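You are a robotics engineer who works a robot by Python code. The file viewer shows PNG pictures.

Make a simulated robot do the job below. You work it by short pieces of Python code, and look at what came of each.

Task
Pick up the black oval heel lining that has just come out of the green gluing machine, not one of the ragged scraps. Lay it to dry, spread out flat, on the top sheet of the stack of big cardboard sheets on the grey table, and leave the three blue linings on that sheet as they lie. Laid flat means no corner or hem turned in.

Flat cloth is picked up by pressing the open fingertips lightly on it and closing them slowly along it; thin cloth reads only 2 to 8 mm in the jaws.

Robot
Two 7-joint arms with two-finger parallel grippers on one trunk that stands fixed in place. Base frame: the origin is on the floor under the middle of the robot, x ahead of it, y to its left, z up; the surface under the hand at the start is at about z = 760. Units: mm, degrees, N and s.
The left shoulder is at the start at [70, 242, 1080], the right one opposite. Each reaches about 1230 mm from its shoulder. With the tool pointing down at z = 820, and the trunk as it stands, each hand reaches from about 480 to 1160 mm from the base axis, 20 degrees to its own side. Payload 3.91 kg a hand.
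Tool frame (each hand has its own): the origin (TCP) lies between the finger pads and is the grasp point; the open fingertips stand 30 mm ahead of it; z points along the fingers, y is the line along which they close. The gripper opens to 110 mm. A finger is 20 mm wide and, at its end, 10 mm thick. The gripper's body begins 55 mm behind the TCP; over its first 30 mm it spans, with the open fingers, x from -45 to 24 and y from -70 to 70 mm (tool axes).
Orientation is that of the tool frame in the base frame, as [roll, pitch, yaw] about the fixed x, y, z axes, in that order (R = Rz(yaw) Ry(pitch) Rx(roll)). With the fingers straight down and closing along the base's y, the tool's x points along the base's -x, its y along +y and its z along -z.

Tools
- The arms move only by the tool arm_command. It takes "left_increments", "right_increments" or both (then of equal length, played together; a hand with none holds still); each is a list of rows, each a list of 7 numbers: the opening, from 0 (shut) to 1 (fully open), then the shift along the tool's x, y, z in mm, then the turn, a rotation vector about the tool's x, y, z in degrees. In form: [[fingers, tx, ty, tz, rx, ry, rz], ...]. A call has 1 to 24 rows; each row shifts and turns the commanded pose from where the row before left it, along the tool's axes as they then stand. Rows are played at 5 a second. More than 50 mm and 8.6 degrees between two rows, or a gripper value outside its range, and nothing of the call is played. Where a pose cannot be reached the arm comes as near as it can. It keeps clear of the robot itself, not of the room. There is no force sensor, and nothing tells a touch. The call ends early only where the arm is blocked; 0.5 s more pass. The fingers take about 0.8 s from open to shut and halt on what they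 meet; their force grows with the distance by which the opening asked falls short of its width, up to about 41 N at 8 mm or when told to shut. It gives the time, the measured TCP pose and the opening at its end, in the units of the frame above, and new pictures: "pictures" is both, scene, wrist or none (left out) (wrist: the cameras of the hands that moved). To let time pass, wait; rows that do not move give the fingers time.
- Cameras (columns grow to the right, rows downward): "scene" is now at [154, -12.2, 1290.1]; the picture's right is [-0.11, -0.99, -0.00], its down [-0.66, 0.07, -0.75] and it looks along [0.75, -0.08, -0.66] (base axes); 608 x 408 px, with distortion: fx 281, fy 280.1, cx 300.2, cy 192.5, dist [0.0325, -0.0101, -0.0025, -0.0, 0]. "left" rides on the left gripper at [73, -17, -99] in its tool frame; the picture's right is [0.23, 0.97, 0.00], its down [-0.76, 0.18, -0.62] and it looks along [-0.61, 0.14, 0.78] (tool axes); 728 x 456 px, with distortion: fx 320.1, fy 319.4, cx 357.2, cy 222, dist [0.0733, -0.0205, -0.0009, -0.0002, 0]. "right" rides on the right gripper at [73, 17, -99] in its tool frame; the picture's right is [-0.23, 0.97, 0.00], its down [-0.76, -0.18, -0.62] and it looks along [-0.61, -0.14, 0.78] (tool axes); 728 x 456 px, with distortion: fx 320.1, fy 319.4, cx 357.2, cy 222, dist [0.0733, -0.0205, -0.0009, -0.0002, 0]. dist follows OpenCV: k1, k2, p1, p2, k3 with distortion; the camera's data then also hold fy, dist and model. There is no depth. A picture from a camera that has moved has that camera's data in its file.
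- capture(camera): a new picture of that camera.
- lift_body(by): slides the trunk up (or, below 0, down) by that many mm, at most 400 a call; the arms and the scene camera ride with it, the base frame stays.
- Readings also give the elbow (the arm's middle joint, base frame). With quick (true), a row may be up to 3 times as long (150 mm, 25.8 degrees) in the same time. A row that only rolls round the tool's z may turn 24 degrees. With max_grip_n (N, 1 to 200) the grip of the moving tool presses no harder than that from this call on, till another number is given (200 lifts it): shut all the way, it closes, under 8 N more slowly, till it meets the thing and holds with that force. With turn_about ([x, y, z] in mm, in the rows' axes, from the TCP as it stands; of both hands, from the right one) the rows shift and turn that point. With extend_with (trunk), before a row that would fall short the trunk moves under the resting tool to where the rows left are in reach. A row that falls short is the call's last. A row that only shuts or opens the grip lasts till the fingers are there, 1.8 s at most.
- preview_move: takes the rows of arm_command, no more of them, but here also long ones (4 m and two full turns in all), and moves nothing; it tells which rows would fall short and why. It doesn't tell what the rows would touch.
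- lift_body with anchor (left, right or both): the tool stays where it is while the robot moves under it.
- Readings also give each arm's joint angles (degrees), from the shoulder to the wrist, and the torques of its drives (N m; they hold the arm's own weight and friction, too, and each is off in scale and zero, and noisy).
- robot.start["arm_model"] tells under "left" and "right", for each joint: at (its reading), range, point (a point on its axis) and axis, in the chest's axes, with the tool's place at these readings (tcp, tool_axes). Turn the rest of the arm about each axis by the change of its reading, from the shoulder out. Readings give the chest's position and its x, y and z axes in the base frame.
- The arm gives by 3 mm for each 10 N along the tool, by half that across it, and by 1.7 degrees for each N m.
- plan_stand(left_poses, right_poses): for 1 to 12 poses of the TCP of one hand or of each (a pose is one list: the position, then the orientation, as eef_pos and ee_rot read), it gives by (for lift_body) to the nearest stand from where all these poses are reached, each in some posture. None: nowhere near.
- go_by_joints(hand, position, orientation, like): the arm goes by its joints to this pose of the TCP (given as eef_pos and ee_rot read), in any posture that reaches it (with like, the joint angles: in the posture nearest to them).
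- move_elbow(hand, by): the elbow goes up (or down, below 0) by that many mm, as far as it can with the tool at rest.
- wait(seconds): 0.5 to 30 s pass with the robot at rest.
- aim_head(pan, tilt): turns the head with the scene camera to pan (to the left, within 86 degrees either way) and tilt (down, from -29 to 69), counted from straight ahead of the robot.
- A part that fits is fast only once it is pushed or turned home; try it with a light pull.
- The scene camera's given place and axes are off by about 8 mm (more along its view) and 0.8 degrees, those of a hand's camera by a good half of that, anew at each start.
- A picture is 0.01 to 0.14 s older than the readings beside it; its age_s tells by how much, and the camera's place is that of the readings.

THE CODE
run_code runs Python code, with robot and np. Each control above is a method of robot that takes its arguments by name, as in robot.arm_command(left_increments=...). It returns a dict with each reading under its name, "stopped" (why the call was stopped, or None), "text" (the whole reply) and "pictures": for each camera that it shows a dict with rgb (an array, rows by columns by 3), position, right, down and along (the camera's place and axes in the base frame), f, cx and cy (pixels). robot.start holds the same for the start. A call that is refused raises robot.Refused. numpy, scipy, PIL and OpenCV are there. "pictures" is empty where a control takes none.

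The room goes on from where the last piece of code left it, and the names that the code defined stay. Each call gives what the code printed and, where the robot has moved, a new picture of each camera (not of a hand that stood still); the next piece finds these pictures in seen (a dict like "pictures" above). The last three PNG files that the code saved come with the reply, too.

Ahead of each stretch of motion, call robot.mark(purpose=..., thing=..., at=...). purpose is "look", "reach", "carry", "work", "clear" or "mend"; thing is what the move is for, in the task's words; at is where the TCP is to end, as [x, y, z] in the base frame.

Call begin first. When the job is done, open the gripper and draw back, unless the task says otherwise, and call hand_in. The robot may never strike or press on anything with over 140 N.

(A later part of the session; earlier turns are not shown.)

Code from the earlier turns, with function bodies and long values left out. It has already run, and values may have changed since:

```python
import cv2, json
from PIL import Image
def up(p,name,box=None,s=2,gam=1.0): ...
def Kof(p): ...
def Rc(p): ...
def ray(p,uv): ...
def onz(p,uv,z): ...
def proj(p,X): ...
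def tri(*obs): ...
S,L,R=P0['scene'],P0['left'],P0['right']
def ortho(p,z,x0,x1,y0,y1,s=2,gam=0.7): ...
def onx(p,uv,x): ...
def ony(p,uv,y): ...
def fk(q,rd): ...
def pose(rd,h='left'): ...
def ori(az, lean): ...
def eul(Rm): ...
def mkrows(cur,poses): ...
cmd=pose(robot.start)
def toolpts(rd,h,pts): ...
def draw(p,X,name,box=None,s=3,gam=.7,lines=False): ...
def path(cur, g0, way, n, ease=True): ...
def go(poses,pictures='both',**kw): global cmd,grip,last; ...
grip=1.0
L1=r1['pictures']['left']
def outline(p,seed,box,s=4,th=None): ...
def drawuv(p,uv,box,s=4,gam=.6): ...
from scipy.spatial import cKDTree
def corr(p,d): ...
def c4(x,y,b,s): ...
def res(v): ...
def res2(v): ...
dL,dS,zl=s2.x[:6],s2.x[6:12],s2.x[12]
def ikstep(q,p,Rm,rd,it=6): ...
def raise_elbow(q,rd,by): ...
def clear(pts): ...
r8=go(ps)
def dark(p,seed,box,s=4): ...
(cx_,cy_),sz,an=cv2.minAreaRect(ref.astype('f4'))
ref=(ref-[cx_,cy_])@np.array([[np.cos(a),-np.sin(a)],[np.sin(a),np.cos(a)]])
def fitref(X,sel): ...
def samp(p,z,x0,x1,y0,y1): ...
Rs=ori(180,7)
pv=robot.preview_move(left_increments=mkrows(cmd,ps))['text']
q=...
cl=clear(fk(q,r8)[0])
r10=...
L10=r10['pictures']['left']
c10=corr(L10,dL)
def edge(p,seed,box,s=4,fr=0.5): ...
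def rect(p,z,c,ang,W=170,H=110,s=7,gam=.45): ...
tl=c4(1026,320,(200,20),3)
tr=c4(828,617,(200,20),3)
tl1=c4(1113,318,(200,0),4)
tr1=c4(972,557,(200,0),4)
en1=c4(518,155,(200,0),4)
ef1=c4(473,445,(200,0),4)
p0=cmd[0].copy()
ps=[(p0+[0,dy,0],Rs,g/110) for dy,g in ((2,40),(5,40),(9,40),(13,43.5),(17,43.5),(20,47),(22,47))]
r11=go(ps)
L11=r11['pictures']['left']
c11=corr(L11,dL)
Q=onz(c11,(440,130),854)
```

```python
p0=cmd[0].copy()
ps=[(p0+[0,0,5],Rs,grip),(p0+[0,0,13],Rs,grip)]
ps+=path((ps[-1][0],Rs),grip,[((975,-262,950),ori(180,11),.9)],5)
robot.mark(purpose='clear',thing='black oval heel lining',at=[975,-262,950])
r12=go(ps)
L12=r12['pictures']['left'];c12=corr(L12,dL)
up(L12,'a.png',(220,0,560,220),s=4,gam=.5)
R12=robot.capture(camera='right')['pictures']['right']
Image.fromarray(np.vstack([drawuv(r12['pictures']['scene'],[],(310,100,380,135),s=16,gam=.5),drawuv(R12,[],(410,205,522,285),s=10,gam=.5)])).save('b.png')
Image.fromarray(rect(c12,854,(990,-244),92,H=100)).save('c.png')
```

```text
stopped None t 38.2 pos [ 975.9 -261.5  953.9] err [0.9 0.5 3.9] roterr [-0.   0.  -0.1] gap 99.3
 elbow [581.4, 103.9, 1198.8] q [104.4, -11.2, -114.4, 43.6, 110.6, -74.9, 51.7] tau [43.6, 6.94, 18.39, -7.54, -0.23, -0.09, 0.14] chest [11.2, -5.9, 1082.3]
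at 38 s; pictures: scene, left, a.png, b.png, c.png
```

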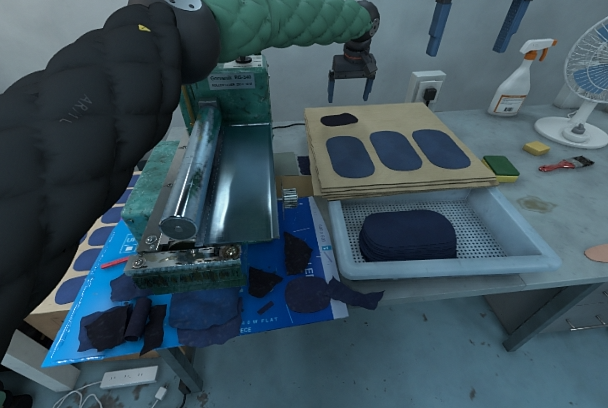

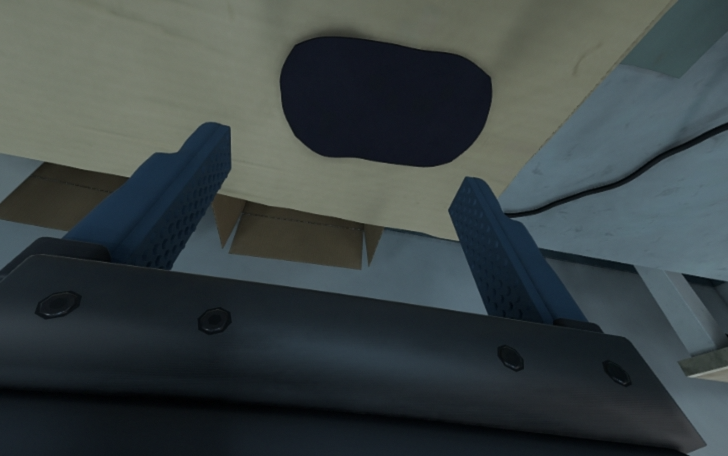

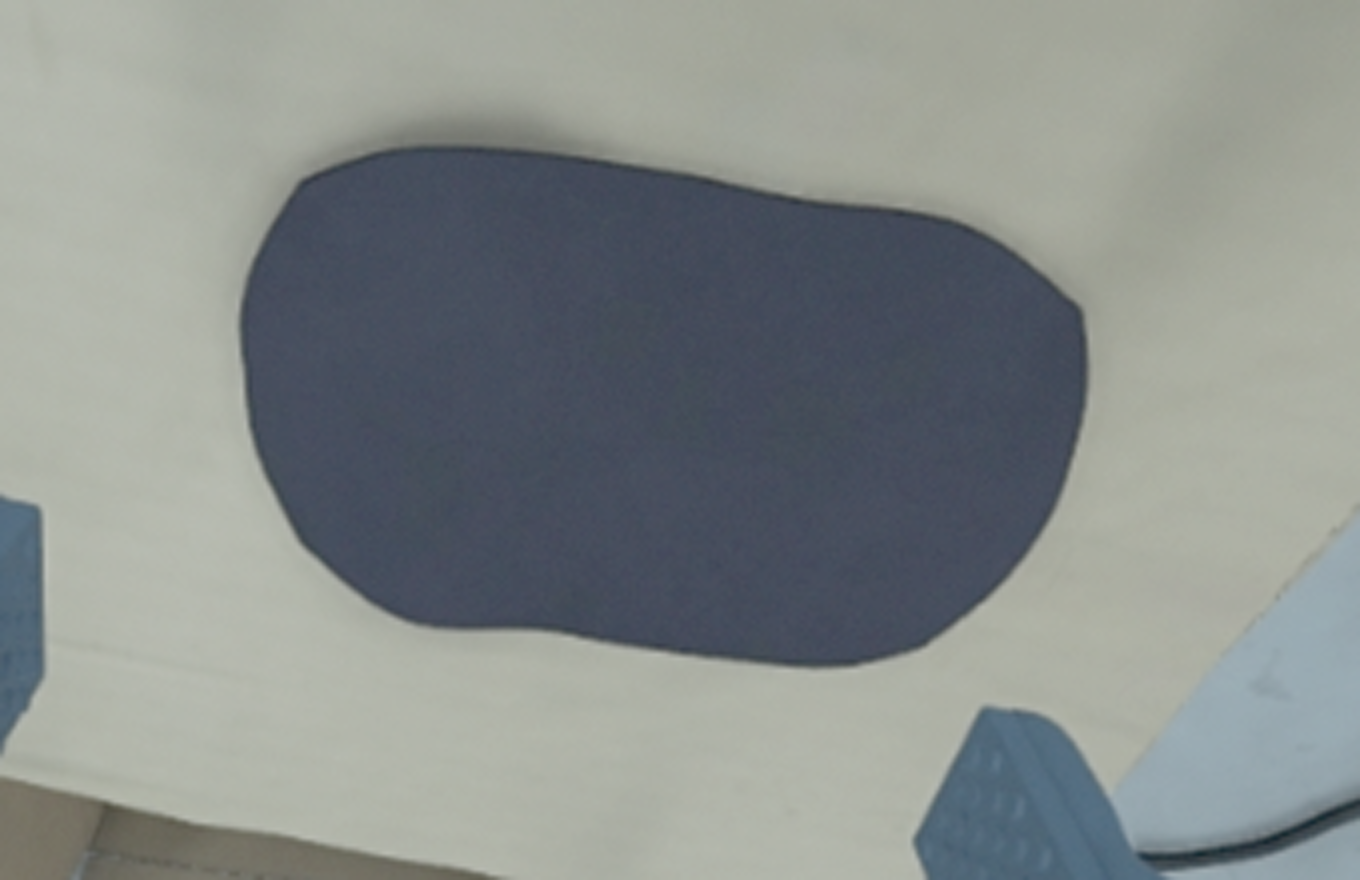

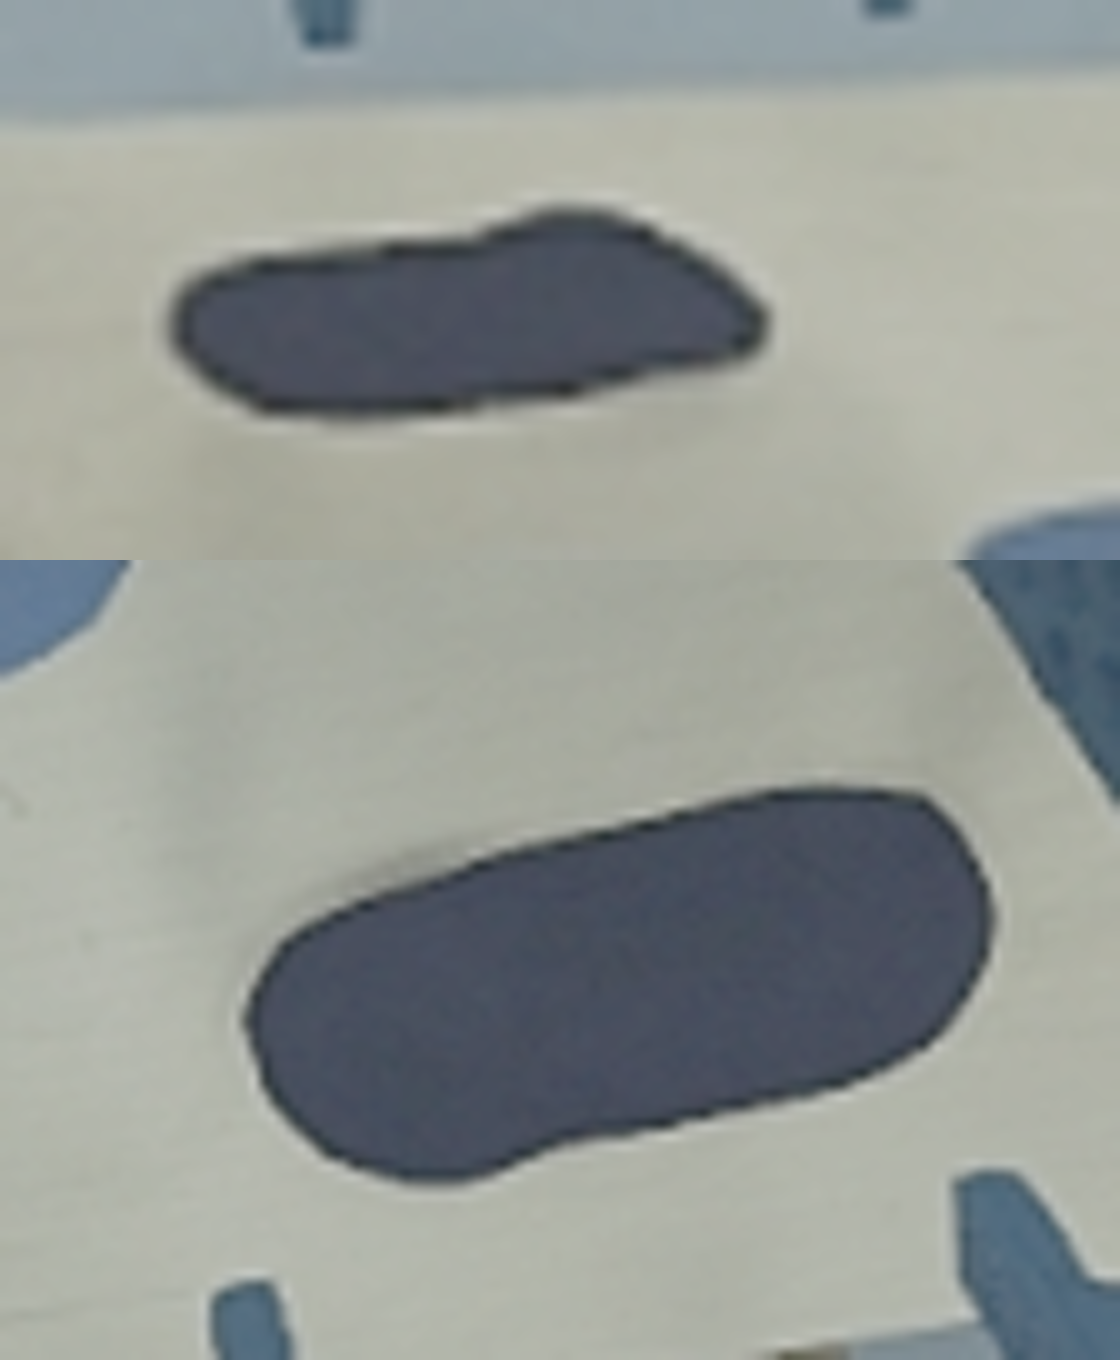

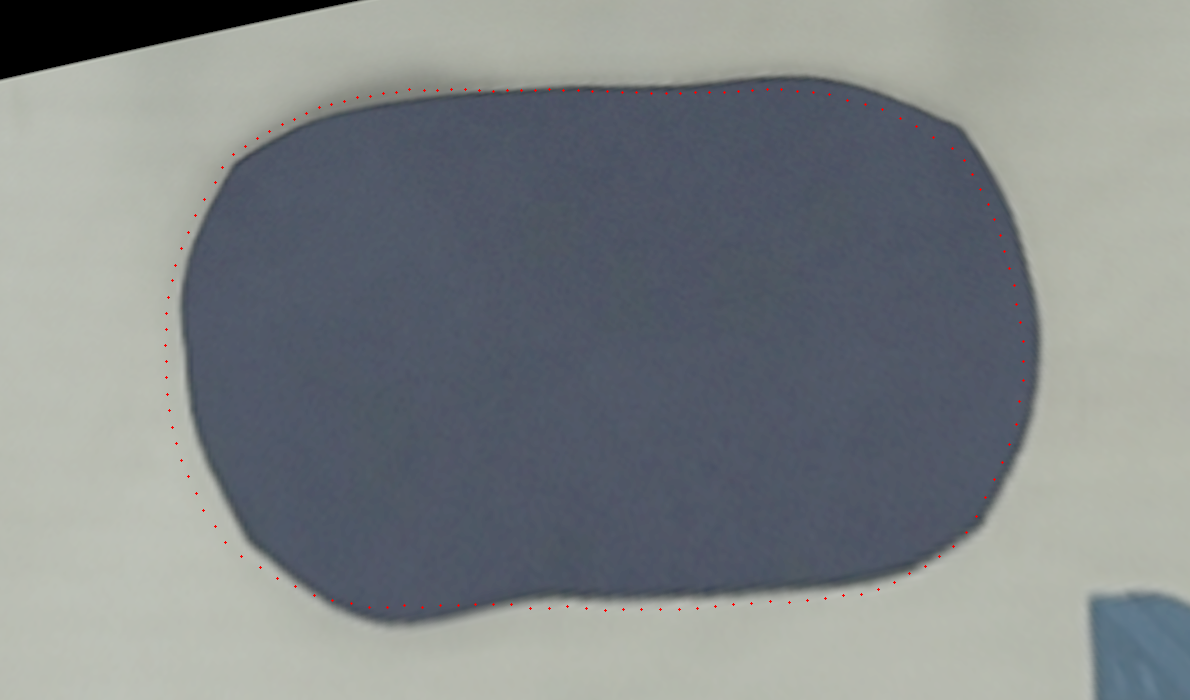

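```python
o12=edge(L12,(385,100),(260,20,510,176))
for z in (852,854,856):
    X=onz(c12,o12,z);A,v,e=fitref(X,np.ones(len(X),bool))
    print(z,cv2.minAreaRect(X[:,:2].astype('f4')),'area ratio %.3f'%(cv2.contourArea(X[:,:2].astype('f4'))/cv2.contourArea(ref.astype('f4'))),'rms %.2f'%e,'max %.1f'%cKDTree(A).query(X[:,:2])[0].max())
X=onz(c12,o12,854);A,v,e=fitref(X,X[:,1]>X[:,1].max()-60);print(v)
im=rect(c12,854,v[:2],np.degrees(v[2]),H=100)
Image.fromarray(im).save('a.png')
# crease height from the far and near edge offsets
a=v[2];U=(X[:,:2]-v[:2])@np.array([[np.cos(a),-np.sin(a)],[np.sin(a),np.cos(a)]])
for u in range(-45,30,8):
    o=[]
    for sg in (1,-1):
        m=(abs(U[:,0]-u)<1.5)&(U[:,1]*sg>0);mr=(abs(ref[:,0]-u)<1.5)&(ref[:,1]*sg>0)
        d=ref[mr,1].mean()-U[m,1].mean();P=X[m].mean(0)-c12['position'];o.append(d/(P[0]/-P[2]))
    print(u,np.round(o,1))
Image.fromarray(np.hstack([ortho(R,852,600,1150,-620,-80,1.3),ortho(R12,852,600,1150,-620,-80,1.3)])).save('b.png')
```

```text
852 ((989.6123657226562, -241.31759643554688), (77.11470031738281, 123.69857025146484), 6.999058723449707) area ratio 1.031 rms 0.94 max 3.2
854 ((988.4966430664062, -241.68484497070312), (76.24723052978516, 122.30718994140625), 6.998999118804932) area ratio 1.007 rms 0.63 max 2.5
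856 ((987.3807983398438, -242.0520477294922), (75.37992858886719, 120.91586303710938), 6.999063491821289) area ratio 0.985 rms 0.70 max 2.1
[ 988.5 -241.7    1.6]
-45 [1.4 2.1]
-37 [2.1 4. ]
-29 [3.2 4.4]
-21 [2.7 2.8]
-13 [2.1 1.1]
-5 [1.5 0.1]
3 [1.2 0.1]
11 [ 0.4 -0.2]
19 [-1.1  0.2]
27 [-1.   0.1]
at 38 s; pictures: a.png, b.png
```

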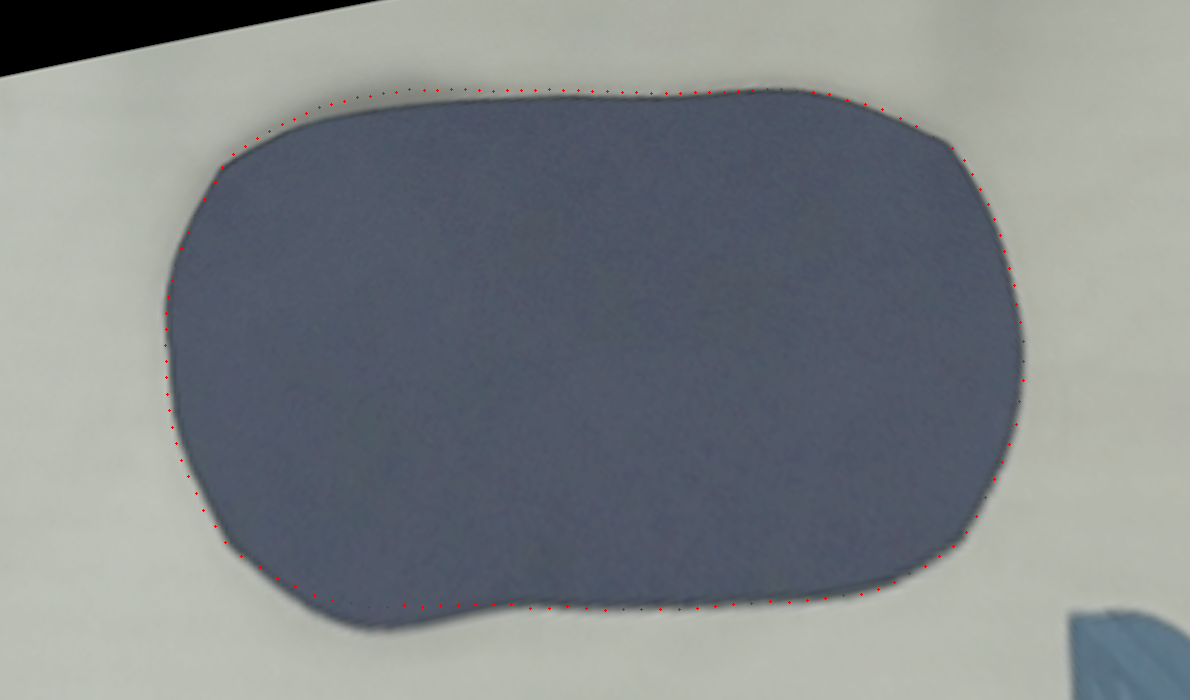

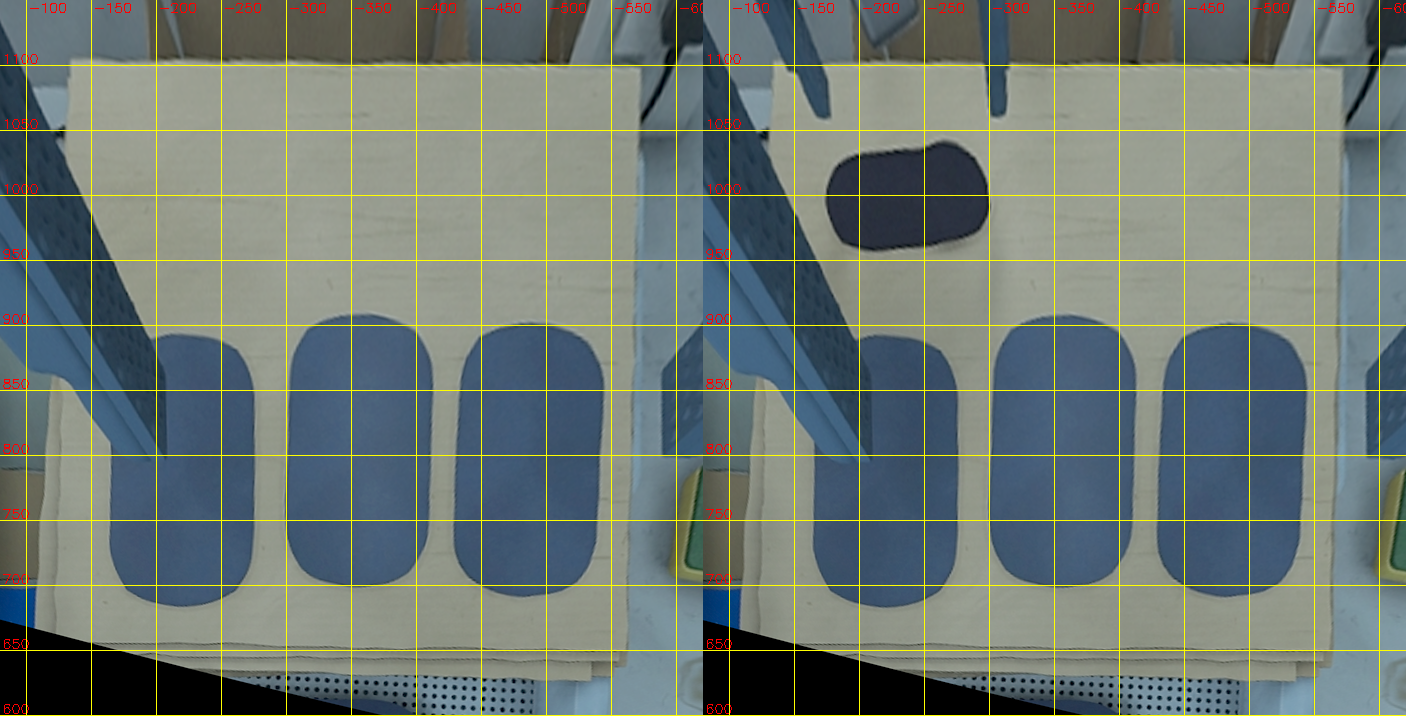

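```python
tgt=np.array([860,-205,1095.])
ps=path(cmd,grip,[((935,-245,1025),ori(180,12),1),(tgt,ori(180,13),1)],9)
pv=robot.preview_move(left_increments=mkrows(cmd,ps))['text'];print(pv)
robot.mark(purpose='clear',thing='black oval heel lining',at=tgt.tolist())
r13=go(ps)
up(r13['pictures']['scene'],'a.png',s=2.5,gam=.8)
```

```text
every row is in reach
stopped None t 40.5 pos [ 859.4 -203.9 1096.8] err [-0.6  1.1  1.8] roterr [ 0.  -0.2  0.1] gap 109.8
 elbow [540.4, 228.2, 1341.1] q [120.4, 2.1, -112.0, 72.9, 113.0, -75.4, 64.6] tau [39.22, 8.59, 23.64, -8.26, -0.23, -0.15, 0.15] chest [11.0, -3.7, 1078.2]
at 41 s; pictures: scene, left, a.png
```

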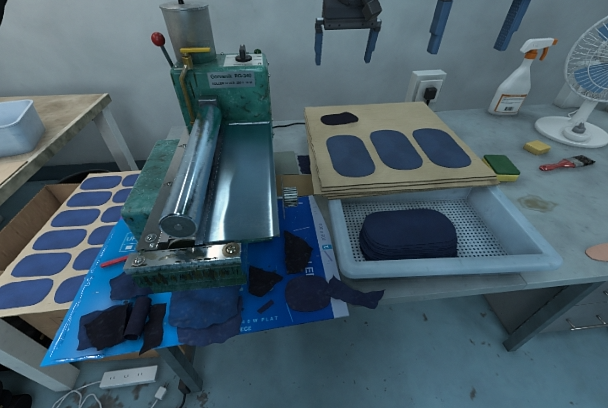

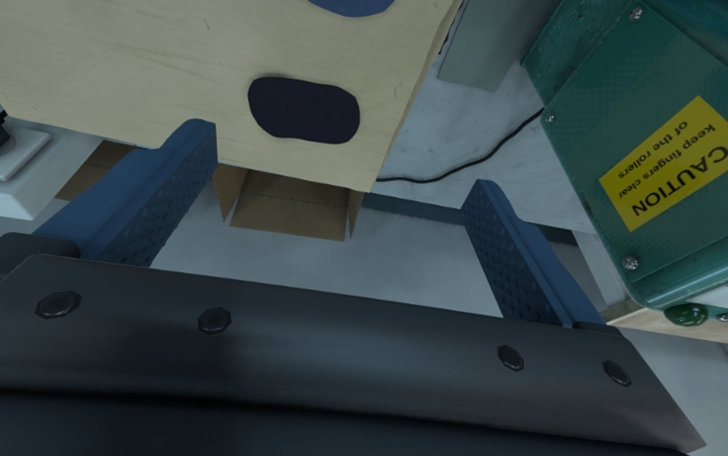

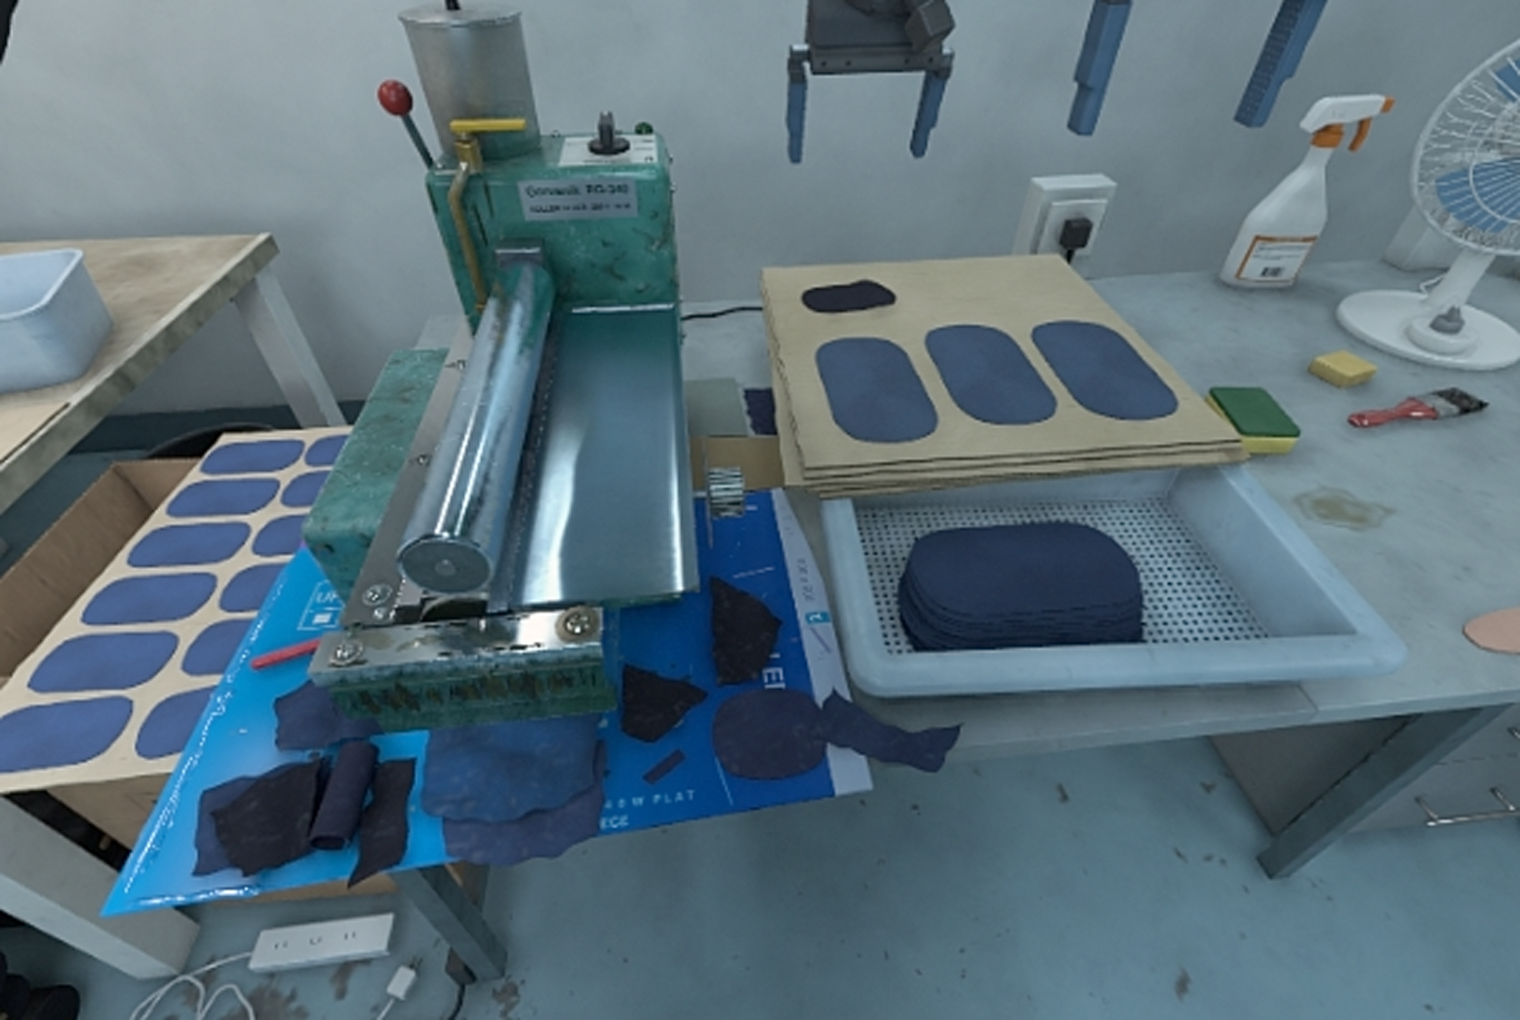

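Request:
hand_in()

```text
Handed in.
```

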